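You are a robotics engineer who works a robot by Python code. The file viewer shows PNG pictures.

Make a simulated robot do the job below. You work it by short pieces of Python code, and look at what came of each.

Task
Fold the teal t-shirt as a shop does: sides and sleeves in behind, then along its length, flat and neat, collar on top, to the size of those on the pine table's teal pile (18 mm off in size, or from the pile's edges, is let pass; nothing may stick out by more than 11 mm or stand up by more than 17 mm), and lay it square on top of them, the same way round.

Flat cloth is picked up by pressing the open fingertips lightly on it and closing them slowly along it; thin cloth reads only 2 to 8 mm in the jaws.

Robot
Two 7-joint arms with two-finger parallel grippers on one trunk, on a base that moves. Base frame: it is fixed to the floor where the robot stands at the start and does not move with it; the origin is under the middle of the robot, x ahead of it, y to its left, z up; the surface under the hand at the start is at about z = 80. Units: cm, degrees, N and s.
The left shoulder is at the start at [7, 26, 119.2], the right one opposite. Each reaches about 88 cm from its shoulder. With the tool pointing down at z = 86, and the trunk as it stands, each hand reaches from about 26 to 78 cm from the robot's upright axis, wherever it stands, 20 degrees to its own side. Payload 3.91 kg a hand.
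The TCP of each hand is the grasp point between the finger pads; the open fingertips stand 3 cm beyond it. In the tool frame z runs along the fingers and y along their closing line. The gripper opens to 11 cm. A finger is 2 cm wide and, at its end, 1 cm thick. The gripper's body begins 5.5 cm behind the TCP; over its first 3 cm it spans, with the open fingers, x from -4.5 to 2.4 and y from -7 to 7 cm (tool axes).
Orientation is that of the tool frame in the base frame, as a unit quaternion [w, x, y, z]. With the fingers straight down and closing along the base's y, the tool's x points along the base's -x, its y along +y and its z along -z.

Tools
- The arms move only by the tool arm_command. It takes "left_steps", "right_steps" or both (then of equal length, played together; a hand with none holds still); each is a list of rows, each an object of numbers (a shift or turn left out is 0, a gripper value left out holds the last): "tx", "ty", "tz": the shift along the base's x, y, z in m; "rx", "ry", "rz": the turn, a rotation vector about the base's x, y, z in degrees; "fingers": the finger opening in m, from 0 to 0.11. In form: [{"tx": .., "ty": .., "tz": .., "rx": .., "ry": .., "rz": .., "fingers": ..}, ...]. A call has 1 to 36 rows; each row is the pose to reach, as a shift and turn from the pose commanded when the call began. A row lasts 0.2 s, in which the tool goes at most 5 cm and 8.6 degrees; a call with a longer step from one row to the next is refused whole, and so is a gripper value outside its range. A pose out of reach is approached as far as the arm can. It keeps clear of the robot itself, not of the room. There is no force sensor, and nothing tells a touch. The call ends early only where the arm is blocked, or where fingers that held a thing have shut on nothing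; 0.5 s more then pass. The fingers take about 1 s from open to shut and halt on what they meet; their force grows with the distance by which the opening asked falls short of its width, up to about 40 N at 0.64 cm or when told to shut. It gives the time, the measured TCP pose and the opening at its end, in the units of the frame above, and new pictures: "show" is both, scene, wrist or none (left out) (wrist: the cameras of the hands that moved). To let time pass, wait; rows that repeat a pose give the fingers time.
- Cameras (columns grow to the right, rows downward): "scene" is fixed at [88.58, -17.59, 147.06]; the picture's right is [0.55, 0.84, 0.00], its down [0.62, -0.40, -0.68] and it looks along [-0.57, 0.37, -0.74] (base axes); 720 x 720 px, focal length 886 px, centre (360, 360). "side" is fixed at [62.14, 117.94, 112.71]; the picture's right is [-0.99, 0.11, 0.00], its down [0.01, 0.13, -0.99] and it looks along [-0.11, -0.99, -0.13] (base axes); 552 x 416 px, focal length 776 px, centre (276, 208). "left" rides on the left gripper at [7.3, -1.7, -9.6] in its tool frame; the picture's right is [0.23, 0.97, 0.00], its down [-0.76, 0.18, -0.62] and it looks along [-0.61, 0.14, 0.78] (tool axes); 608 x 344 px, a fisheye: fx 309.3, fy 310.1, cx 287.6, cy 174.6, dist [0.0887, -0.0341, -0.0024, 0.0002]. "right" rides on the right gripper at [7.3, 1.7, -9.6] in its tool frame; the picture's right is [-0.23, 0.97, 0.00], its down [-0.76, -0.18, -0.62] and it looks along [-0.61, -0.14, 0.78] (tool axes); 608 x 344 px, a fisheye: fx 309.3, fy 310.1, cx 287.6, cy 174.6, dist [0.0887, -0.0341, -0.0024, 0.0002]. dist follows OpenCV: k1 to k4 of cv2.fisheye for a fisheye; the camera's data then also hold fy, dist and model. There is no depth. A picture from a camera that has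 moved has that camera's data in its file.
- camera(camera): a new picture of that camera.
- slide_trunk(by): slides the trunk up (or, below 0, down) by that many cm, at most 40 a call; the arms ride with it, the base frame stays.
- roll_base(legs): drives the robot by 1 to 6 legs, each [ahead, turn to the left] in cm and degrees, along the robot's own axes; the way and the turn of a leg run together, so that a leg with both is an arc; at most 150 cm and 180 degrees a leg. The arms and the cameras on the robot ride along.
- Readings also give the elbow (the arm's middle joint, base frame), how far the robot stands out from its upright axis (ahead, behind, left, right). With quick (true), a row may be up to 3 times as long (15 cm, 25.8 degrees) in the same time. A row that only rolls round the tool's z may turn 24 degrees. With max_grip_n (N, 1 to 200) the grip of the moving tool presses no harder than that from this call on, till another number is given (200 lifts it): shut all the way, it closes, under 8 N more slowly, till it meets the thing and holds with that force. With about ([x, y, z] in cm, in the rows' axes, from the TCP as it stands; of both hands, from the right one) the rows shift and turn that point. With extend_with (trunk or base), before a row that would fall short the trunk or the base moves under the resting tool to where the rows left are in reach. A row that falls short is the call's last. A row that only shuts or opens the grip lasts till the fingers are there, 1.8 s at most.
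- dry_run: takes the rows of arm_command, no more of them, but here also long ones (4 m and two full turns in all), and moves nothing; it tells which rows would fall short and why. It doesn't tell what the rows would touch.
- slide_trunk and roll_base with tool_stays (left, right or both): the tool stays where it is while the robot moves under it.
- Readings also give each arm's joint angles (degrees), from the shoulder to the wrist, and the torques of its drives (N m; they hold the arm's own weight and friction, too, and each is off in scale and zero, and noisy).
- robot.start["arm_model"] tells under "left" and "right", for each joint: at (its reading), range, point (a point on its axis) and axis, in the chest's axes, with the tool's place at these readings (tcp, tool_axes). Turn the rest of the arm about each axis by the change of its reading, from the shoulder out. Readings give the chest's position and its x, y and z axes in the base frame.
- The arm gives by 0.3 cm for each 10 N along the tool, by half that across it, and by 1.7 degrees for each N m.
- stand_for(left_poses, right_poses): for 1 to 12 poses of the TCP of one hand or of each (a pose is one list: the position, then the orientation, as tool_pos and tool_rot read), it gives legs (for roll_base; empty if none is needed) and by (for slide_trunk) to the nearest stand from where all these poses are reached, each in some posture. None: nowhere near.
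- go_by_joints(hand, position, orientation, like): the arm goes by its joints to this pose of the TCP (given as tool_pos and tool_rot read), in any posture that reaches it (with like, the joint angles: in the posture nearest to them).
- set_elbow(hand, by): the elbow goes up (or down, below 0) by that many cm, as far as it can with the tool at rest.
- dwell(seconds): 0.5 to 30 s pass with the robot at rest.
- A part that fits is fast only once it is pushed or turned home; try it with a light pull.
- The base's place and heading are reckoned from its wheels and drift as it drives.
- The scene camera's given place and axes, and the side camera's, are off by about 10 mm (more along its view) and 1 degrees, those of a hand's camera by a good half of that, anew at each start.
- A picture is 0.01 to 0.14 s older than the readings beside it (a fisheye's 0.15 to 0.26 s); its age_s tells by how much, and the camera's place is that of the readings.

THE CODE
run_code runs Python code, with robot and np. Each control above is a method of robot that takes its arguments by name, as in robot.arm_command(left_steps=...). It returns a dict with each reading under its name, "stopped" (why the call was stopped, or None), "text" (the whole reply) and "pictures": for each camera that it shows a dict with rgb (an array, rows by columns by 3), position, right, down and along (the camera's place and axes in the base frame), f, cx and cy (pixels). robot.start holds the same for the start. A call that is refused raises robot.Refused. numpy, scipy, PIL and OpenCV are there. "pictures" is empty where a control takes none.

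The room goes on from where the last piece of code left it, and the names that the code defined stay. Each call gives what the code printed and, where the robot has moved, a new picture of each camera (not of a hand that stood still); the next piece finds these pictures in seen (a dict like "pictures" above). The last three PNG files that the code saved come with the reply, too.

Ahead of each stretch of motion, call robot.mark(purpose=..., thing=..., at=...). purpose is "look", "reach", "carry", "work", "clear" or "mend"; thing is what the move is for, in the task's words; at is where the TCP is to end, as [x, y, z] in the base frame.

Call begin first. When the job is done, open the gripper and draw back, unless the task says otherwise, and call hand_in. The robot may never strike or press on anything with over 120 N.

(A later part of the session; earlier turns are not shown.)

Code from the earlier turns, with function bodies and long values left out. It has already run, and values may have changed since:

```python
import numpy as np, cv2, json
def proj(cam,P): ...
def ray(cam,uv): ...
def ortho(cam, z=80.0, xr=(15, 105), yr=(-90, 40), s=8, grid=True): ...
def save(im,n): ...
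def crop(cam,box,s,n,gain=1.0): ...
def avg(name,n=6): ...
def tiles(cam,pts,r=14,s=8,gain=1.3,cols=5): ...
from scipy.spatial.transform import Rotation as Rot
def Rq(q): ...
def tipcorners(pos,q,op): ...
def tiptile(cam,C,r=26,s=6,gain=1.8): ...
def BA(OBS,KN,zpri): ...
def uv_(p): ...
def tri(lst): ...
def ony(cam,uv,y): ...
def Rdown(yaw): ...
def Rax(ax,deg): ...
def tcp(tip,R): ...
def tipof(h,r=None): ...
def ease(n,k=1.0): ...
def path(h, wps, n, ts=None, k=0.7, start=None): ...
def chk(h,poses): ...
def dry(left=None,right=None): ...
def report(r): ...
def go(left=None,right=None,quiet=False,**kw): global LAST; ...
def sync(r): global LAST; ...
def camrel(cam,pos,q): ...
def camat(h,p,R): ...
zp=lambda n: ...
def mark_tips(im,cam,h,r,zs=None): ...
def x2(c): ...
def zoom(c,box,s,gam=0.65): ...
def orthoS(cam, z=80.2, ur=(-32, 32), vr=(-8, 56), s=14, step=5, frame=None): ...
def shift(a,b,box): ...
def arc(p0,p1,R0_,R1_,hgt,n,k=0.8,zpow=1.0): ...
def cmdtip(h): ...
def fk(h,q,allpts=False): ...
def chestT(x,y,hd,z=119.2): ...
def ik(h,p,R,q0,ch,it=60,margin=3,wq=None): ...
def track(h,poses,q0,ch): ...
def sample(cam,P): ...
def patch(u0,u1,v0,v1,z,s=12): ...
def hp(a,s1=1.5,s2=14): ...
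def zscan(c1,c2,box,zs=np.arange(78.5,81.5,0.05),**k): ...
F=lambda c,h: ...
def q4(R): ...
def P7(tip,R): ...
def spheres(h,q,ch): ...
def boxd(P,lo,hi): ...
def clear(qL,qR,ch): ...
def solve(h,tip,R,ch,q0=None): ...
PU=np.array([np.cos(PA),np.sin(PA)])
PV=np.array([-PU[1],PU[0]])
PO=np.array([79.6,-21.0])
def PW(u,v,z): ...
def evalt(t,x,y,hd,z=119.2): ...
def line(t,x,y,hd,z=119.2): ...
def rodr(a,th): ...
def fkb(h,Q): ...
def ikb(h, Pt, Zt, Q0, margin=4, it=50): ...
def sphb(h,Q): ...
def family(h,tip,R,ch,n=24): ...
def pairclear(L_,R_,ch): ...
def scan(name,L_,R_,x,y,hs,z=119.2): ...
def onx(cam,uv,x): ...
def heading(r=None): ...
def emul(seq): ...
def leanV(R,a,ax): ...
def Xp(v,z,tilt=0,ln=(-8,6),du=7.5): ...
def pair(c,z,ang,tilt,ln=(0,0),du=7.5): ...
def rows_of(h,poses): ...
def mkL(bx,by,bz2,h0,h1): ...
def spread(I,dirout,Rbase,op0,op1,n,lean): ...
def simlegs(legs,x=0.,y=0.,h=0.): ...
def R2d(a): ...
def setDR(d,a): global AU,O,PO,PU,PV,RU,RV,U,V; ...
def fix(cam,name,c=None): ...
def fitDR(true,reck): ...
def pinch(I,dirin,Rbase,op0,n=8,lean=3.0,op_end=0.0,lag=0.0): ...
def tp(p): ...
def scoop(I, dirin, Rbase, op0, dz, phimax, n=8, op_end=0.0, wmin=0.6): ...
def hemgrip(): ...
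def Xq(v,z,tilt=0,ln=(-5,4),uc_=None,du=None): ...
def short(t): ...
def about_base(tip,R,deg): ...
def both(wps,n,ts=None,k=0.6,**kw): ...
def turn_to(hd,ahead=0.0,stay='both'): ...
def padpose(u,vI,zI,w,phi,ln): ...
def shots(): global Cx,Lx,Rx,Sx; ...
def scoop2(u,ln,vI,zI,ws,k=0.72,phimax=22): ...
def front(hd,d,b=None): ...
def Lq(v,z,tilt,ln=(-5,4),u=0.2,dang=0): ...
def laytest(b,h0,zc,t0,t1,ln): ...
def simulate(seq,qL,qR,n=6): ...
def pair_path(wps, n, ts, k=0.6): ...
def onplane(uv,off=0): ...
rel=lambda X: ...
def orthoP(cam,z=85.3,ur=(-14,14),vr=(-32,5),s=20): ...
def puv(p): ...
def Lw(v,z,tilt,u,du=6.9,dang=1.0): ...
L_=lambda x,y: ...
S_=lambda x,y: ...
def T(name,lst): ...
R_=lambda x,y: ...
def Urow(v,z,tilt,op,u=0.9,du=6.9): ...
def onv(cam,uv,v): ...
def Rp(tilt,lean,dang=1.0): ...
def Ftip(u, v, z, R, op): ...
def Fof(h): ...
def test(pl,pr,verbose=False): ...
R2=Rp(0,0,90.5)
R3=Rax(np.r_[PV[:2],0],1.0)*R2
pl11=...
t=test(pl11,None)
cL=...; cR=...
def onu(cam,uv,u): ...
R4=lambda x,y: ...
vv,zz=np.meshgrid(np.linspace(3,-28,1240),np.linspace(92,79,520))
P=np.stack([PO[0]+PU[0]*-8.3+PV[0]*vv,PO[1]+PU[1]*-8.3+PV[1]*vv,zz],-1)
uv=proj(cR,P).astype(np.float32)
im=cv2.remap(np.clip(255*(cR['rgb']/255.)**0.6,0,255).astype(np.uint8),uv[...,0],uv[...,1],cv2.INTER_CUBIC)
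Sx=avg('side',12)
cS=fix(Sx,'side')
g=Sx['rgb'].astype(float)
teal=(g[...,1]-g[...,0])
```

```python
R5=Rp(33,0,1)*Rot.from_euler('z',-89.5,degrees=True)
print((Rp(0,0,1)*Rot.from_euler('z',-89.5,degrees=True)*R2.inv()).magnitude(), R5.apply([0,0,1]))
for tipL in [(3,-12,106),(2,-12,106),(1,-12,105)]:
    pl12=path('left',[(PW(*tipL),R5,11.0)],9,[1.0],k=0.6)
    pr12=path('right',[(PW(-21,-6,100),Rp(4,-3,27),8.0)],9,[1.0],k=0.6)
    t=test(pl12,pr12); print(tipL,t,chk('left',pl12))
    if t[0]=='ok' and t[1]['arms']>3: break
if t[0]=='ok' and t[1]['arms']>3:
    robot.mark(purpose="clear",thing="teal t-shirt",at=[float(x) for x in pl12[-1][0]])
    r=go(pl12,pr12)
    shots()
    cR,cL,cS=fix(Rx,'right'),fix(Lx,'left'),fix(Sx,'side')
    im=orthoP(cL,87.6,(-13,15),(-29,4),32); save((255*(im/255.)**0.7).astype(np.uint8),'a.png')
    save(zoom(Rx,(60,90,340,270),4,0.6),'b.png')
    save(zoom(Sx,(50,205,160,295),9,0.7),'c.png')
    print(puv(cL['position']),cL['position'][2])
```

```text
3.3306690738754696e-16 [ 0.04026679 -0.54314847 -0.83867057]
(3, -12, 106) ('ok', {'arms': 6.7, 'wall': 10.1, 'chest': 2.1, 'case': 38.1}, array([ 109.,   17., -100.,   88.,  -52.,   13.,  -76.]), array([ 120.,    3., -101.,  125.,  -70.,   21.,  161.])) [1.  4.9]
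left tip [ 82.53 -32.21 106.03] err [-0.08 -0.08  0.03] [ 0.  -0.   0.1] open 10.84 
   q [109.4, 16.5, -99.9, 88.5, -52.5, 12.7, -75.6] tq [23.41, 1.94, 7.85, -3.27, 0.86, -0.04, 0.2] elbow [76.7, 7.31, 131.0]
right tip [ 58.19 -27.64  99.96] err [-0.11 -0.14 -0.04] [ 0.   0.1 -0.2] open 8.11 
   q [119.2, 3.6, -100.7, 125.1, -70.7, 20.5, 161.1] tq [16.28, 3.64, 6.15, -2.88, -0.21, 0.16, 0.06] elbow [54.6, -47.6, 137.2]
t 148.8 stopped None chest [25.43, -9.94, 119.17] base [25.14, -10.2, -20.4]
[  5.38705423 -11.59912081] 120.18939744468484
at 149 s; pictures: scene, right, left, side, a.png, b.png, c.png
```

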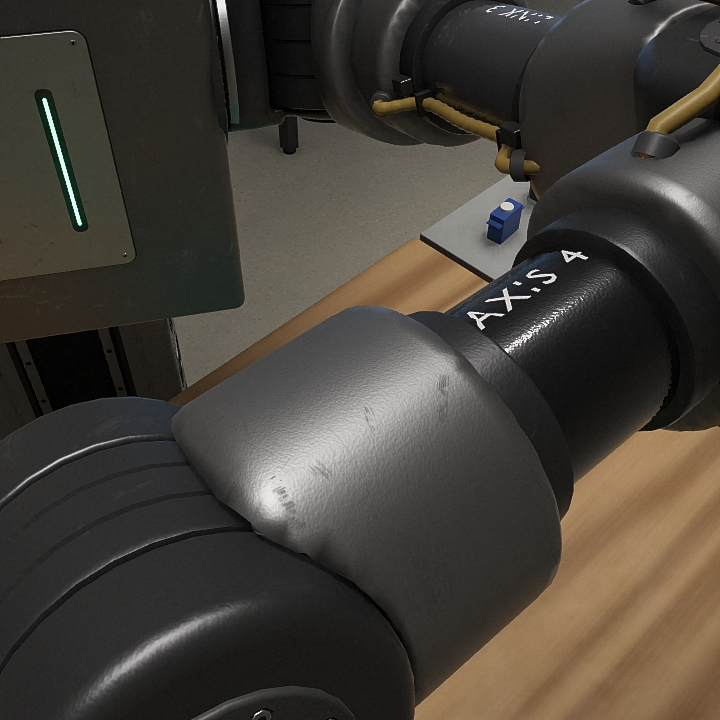

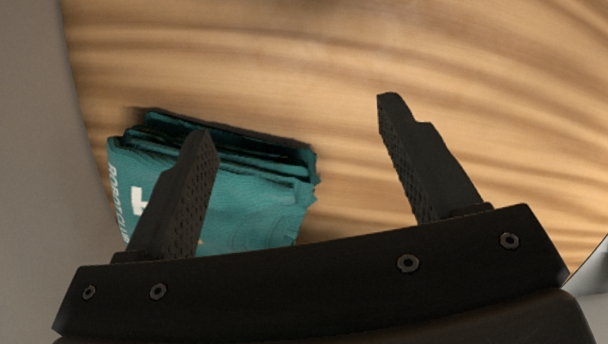

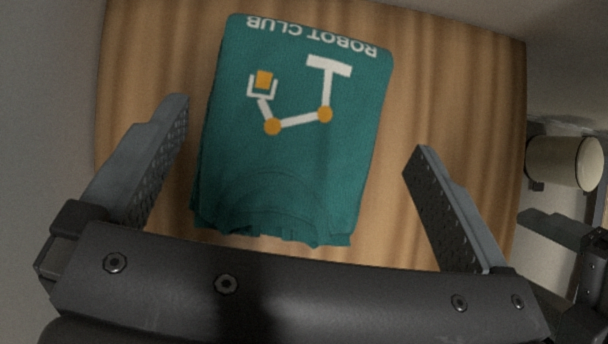

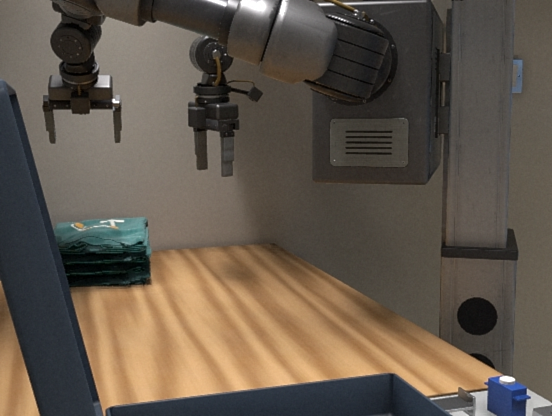

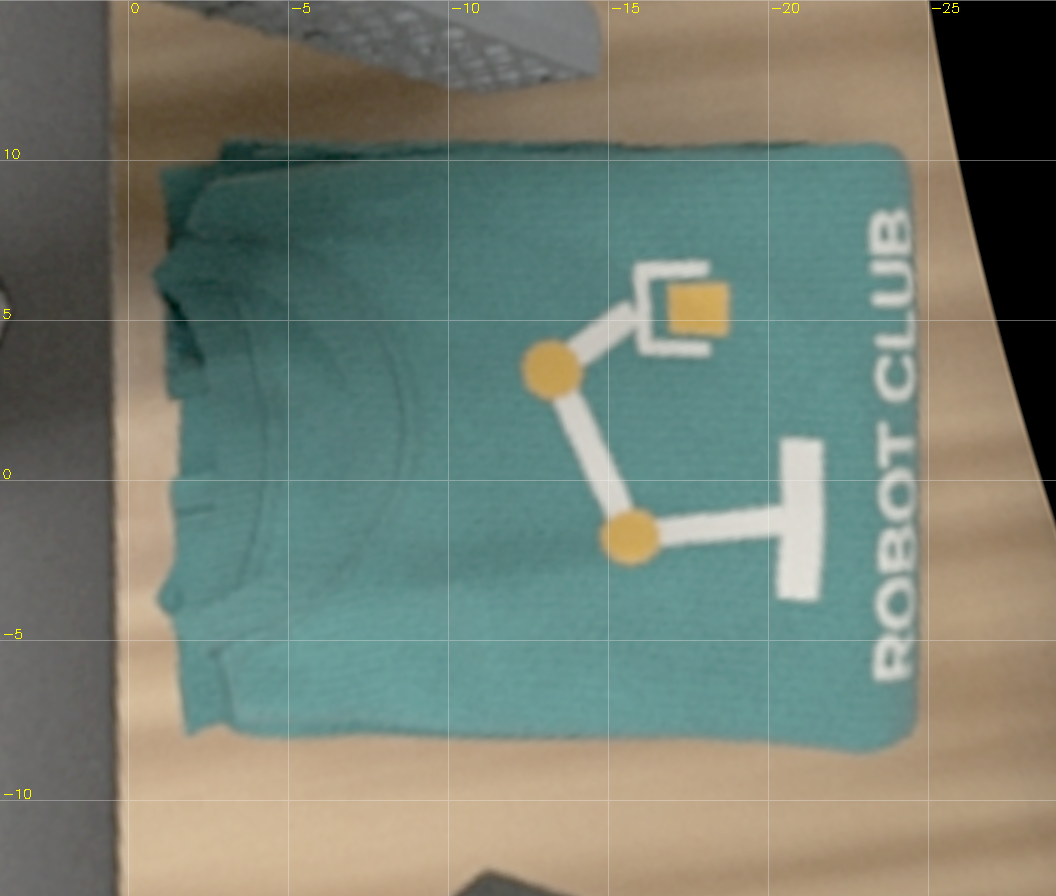

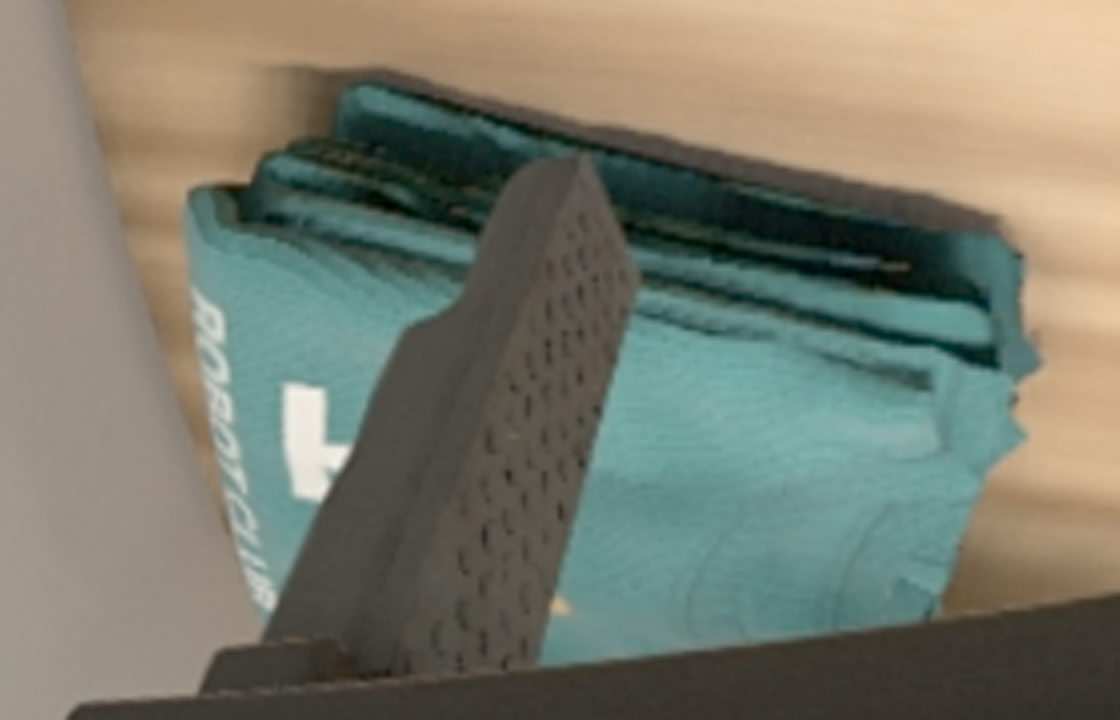

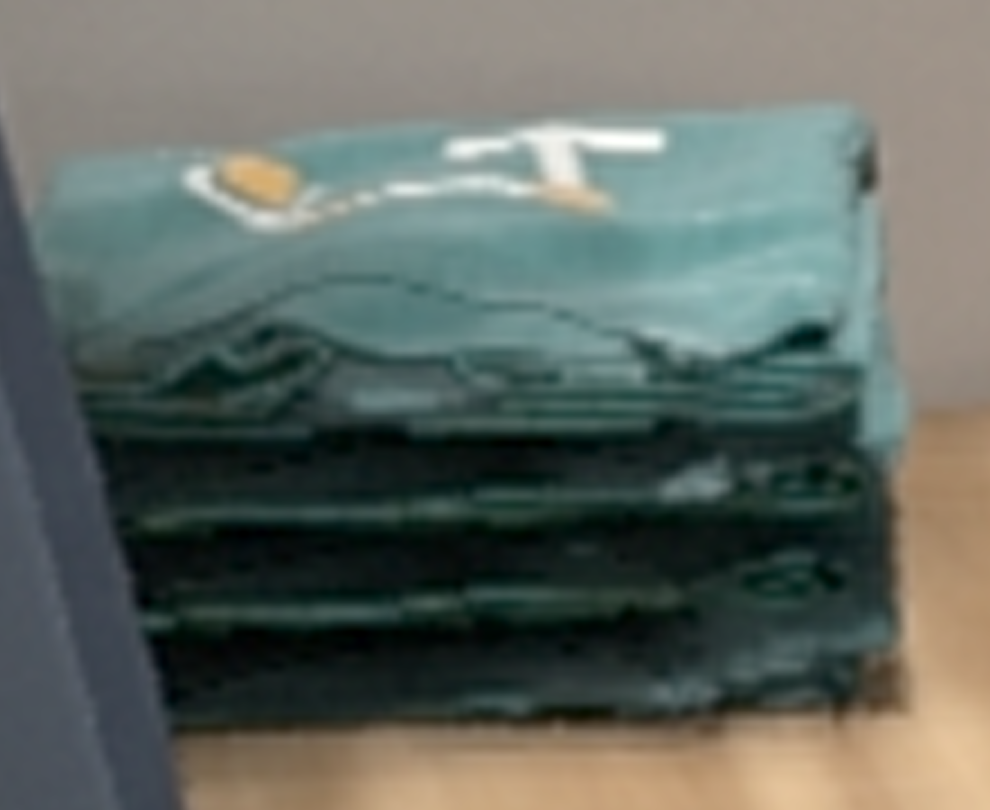

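Request:
hand_in()

```text
Handed in.
```

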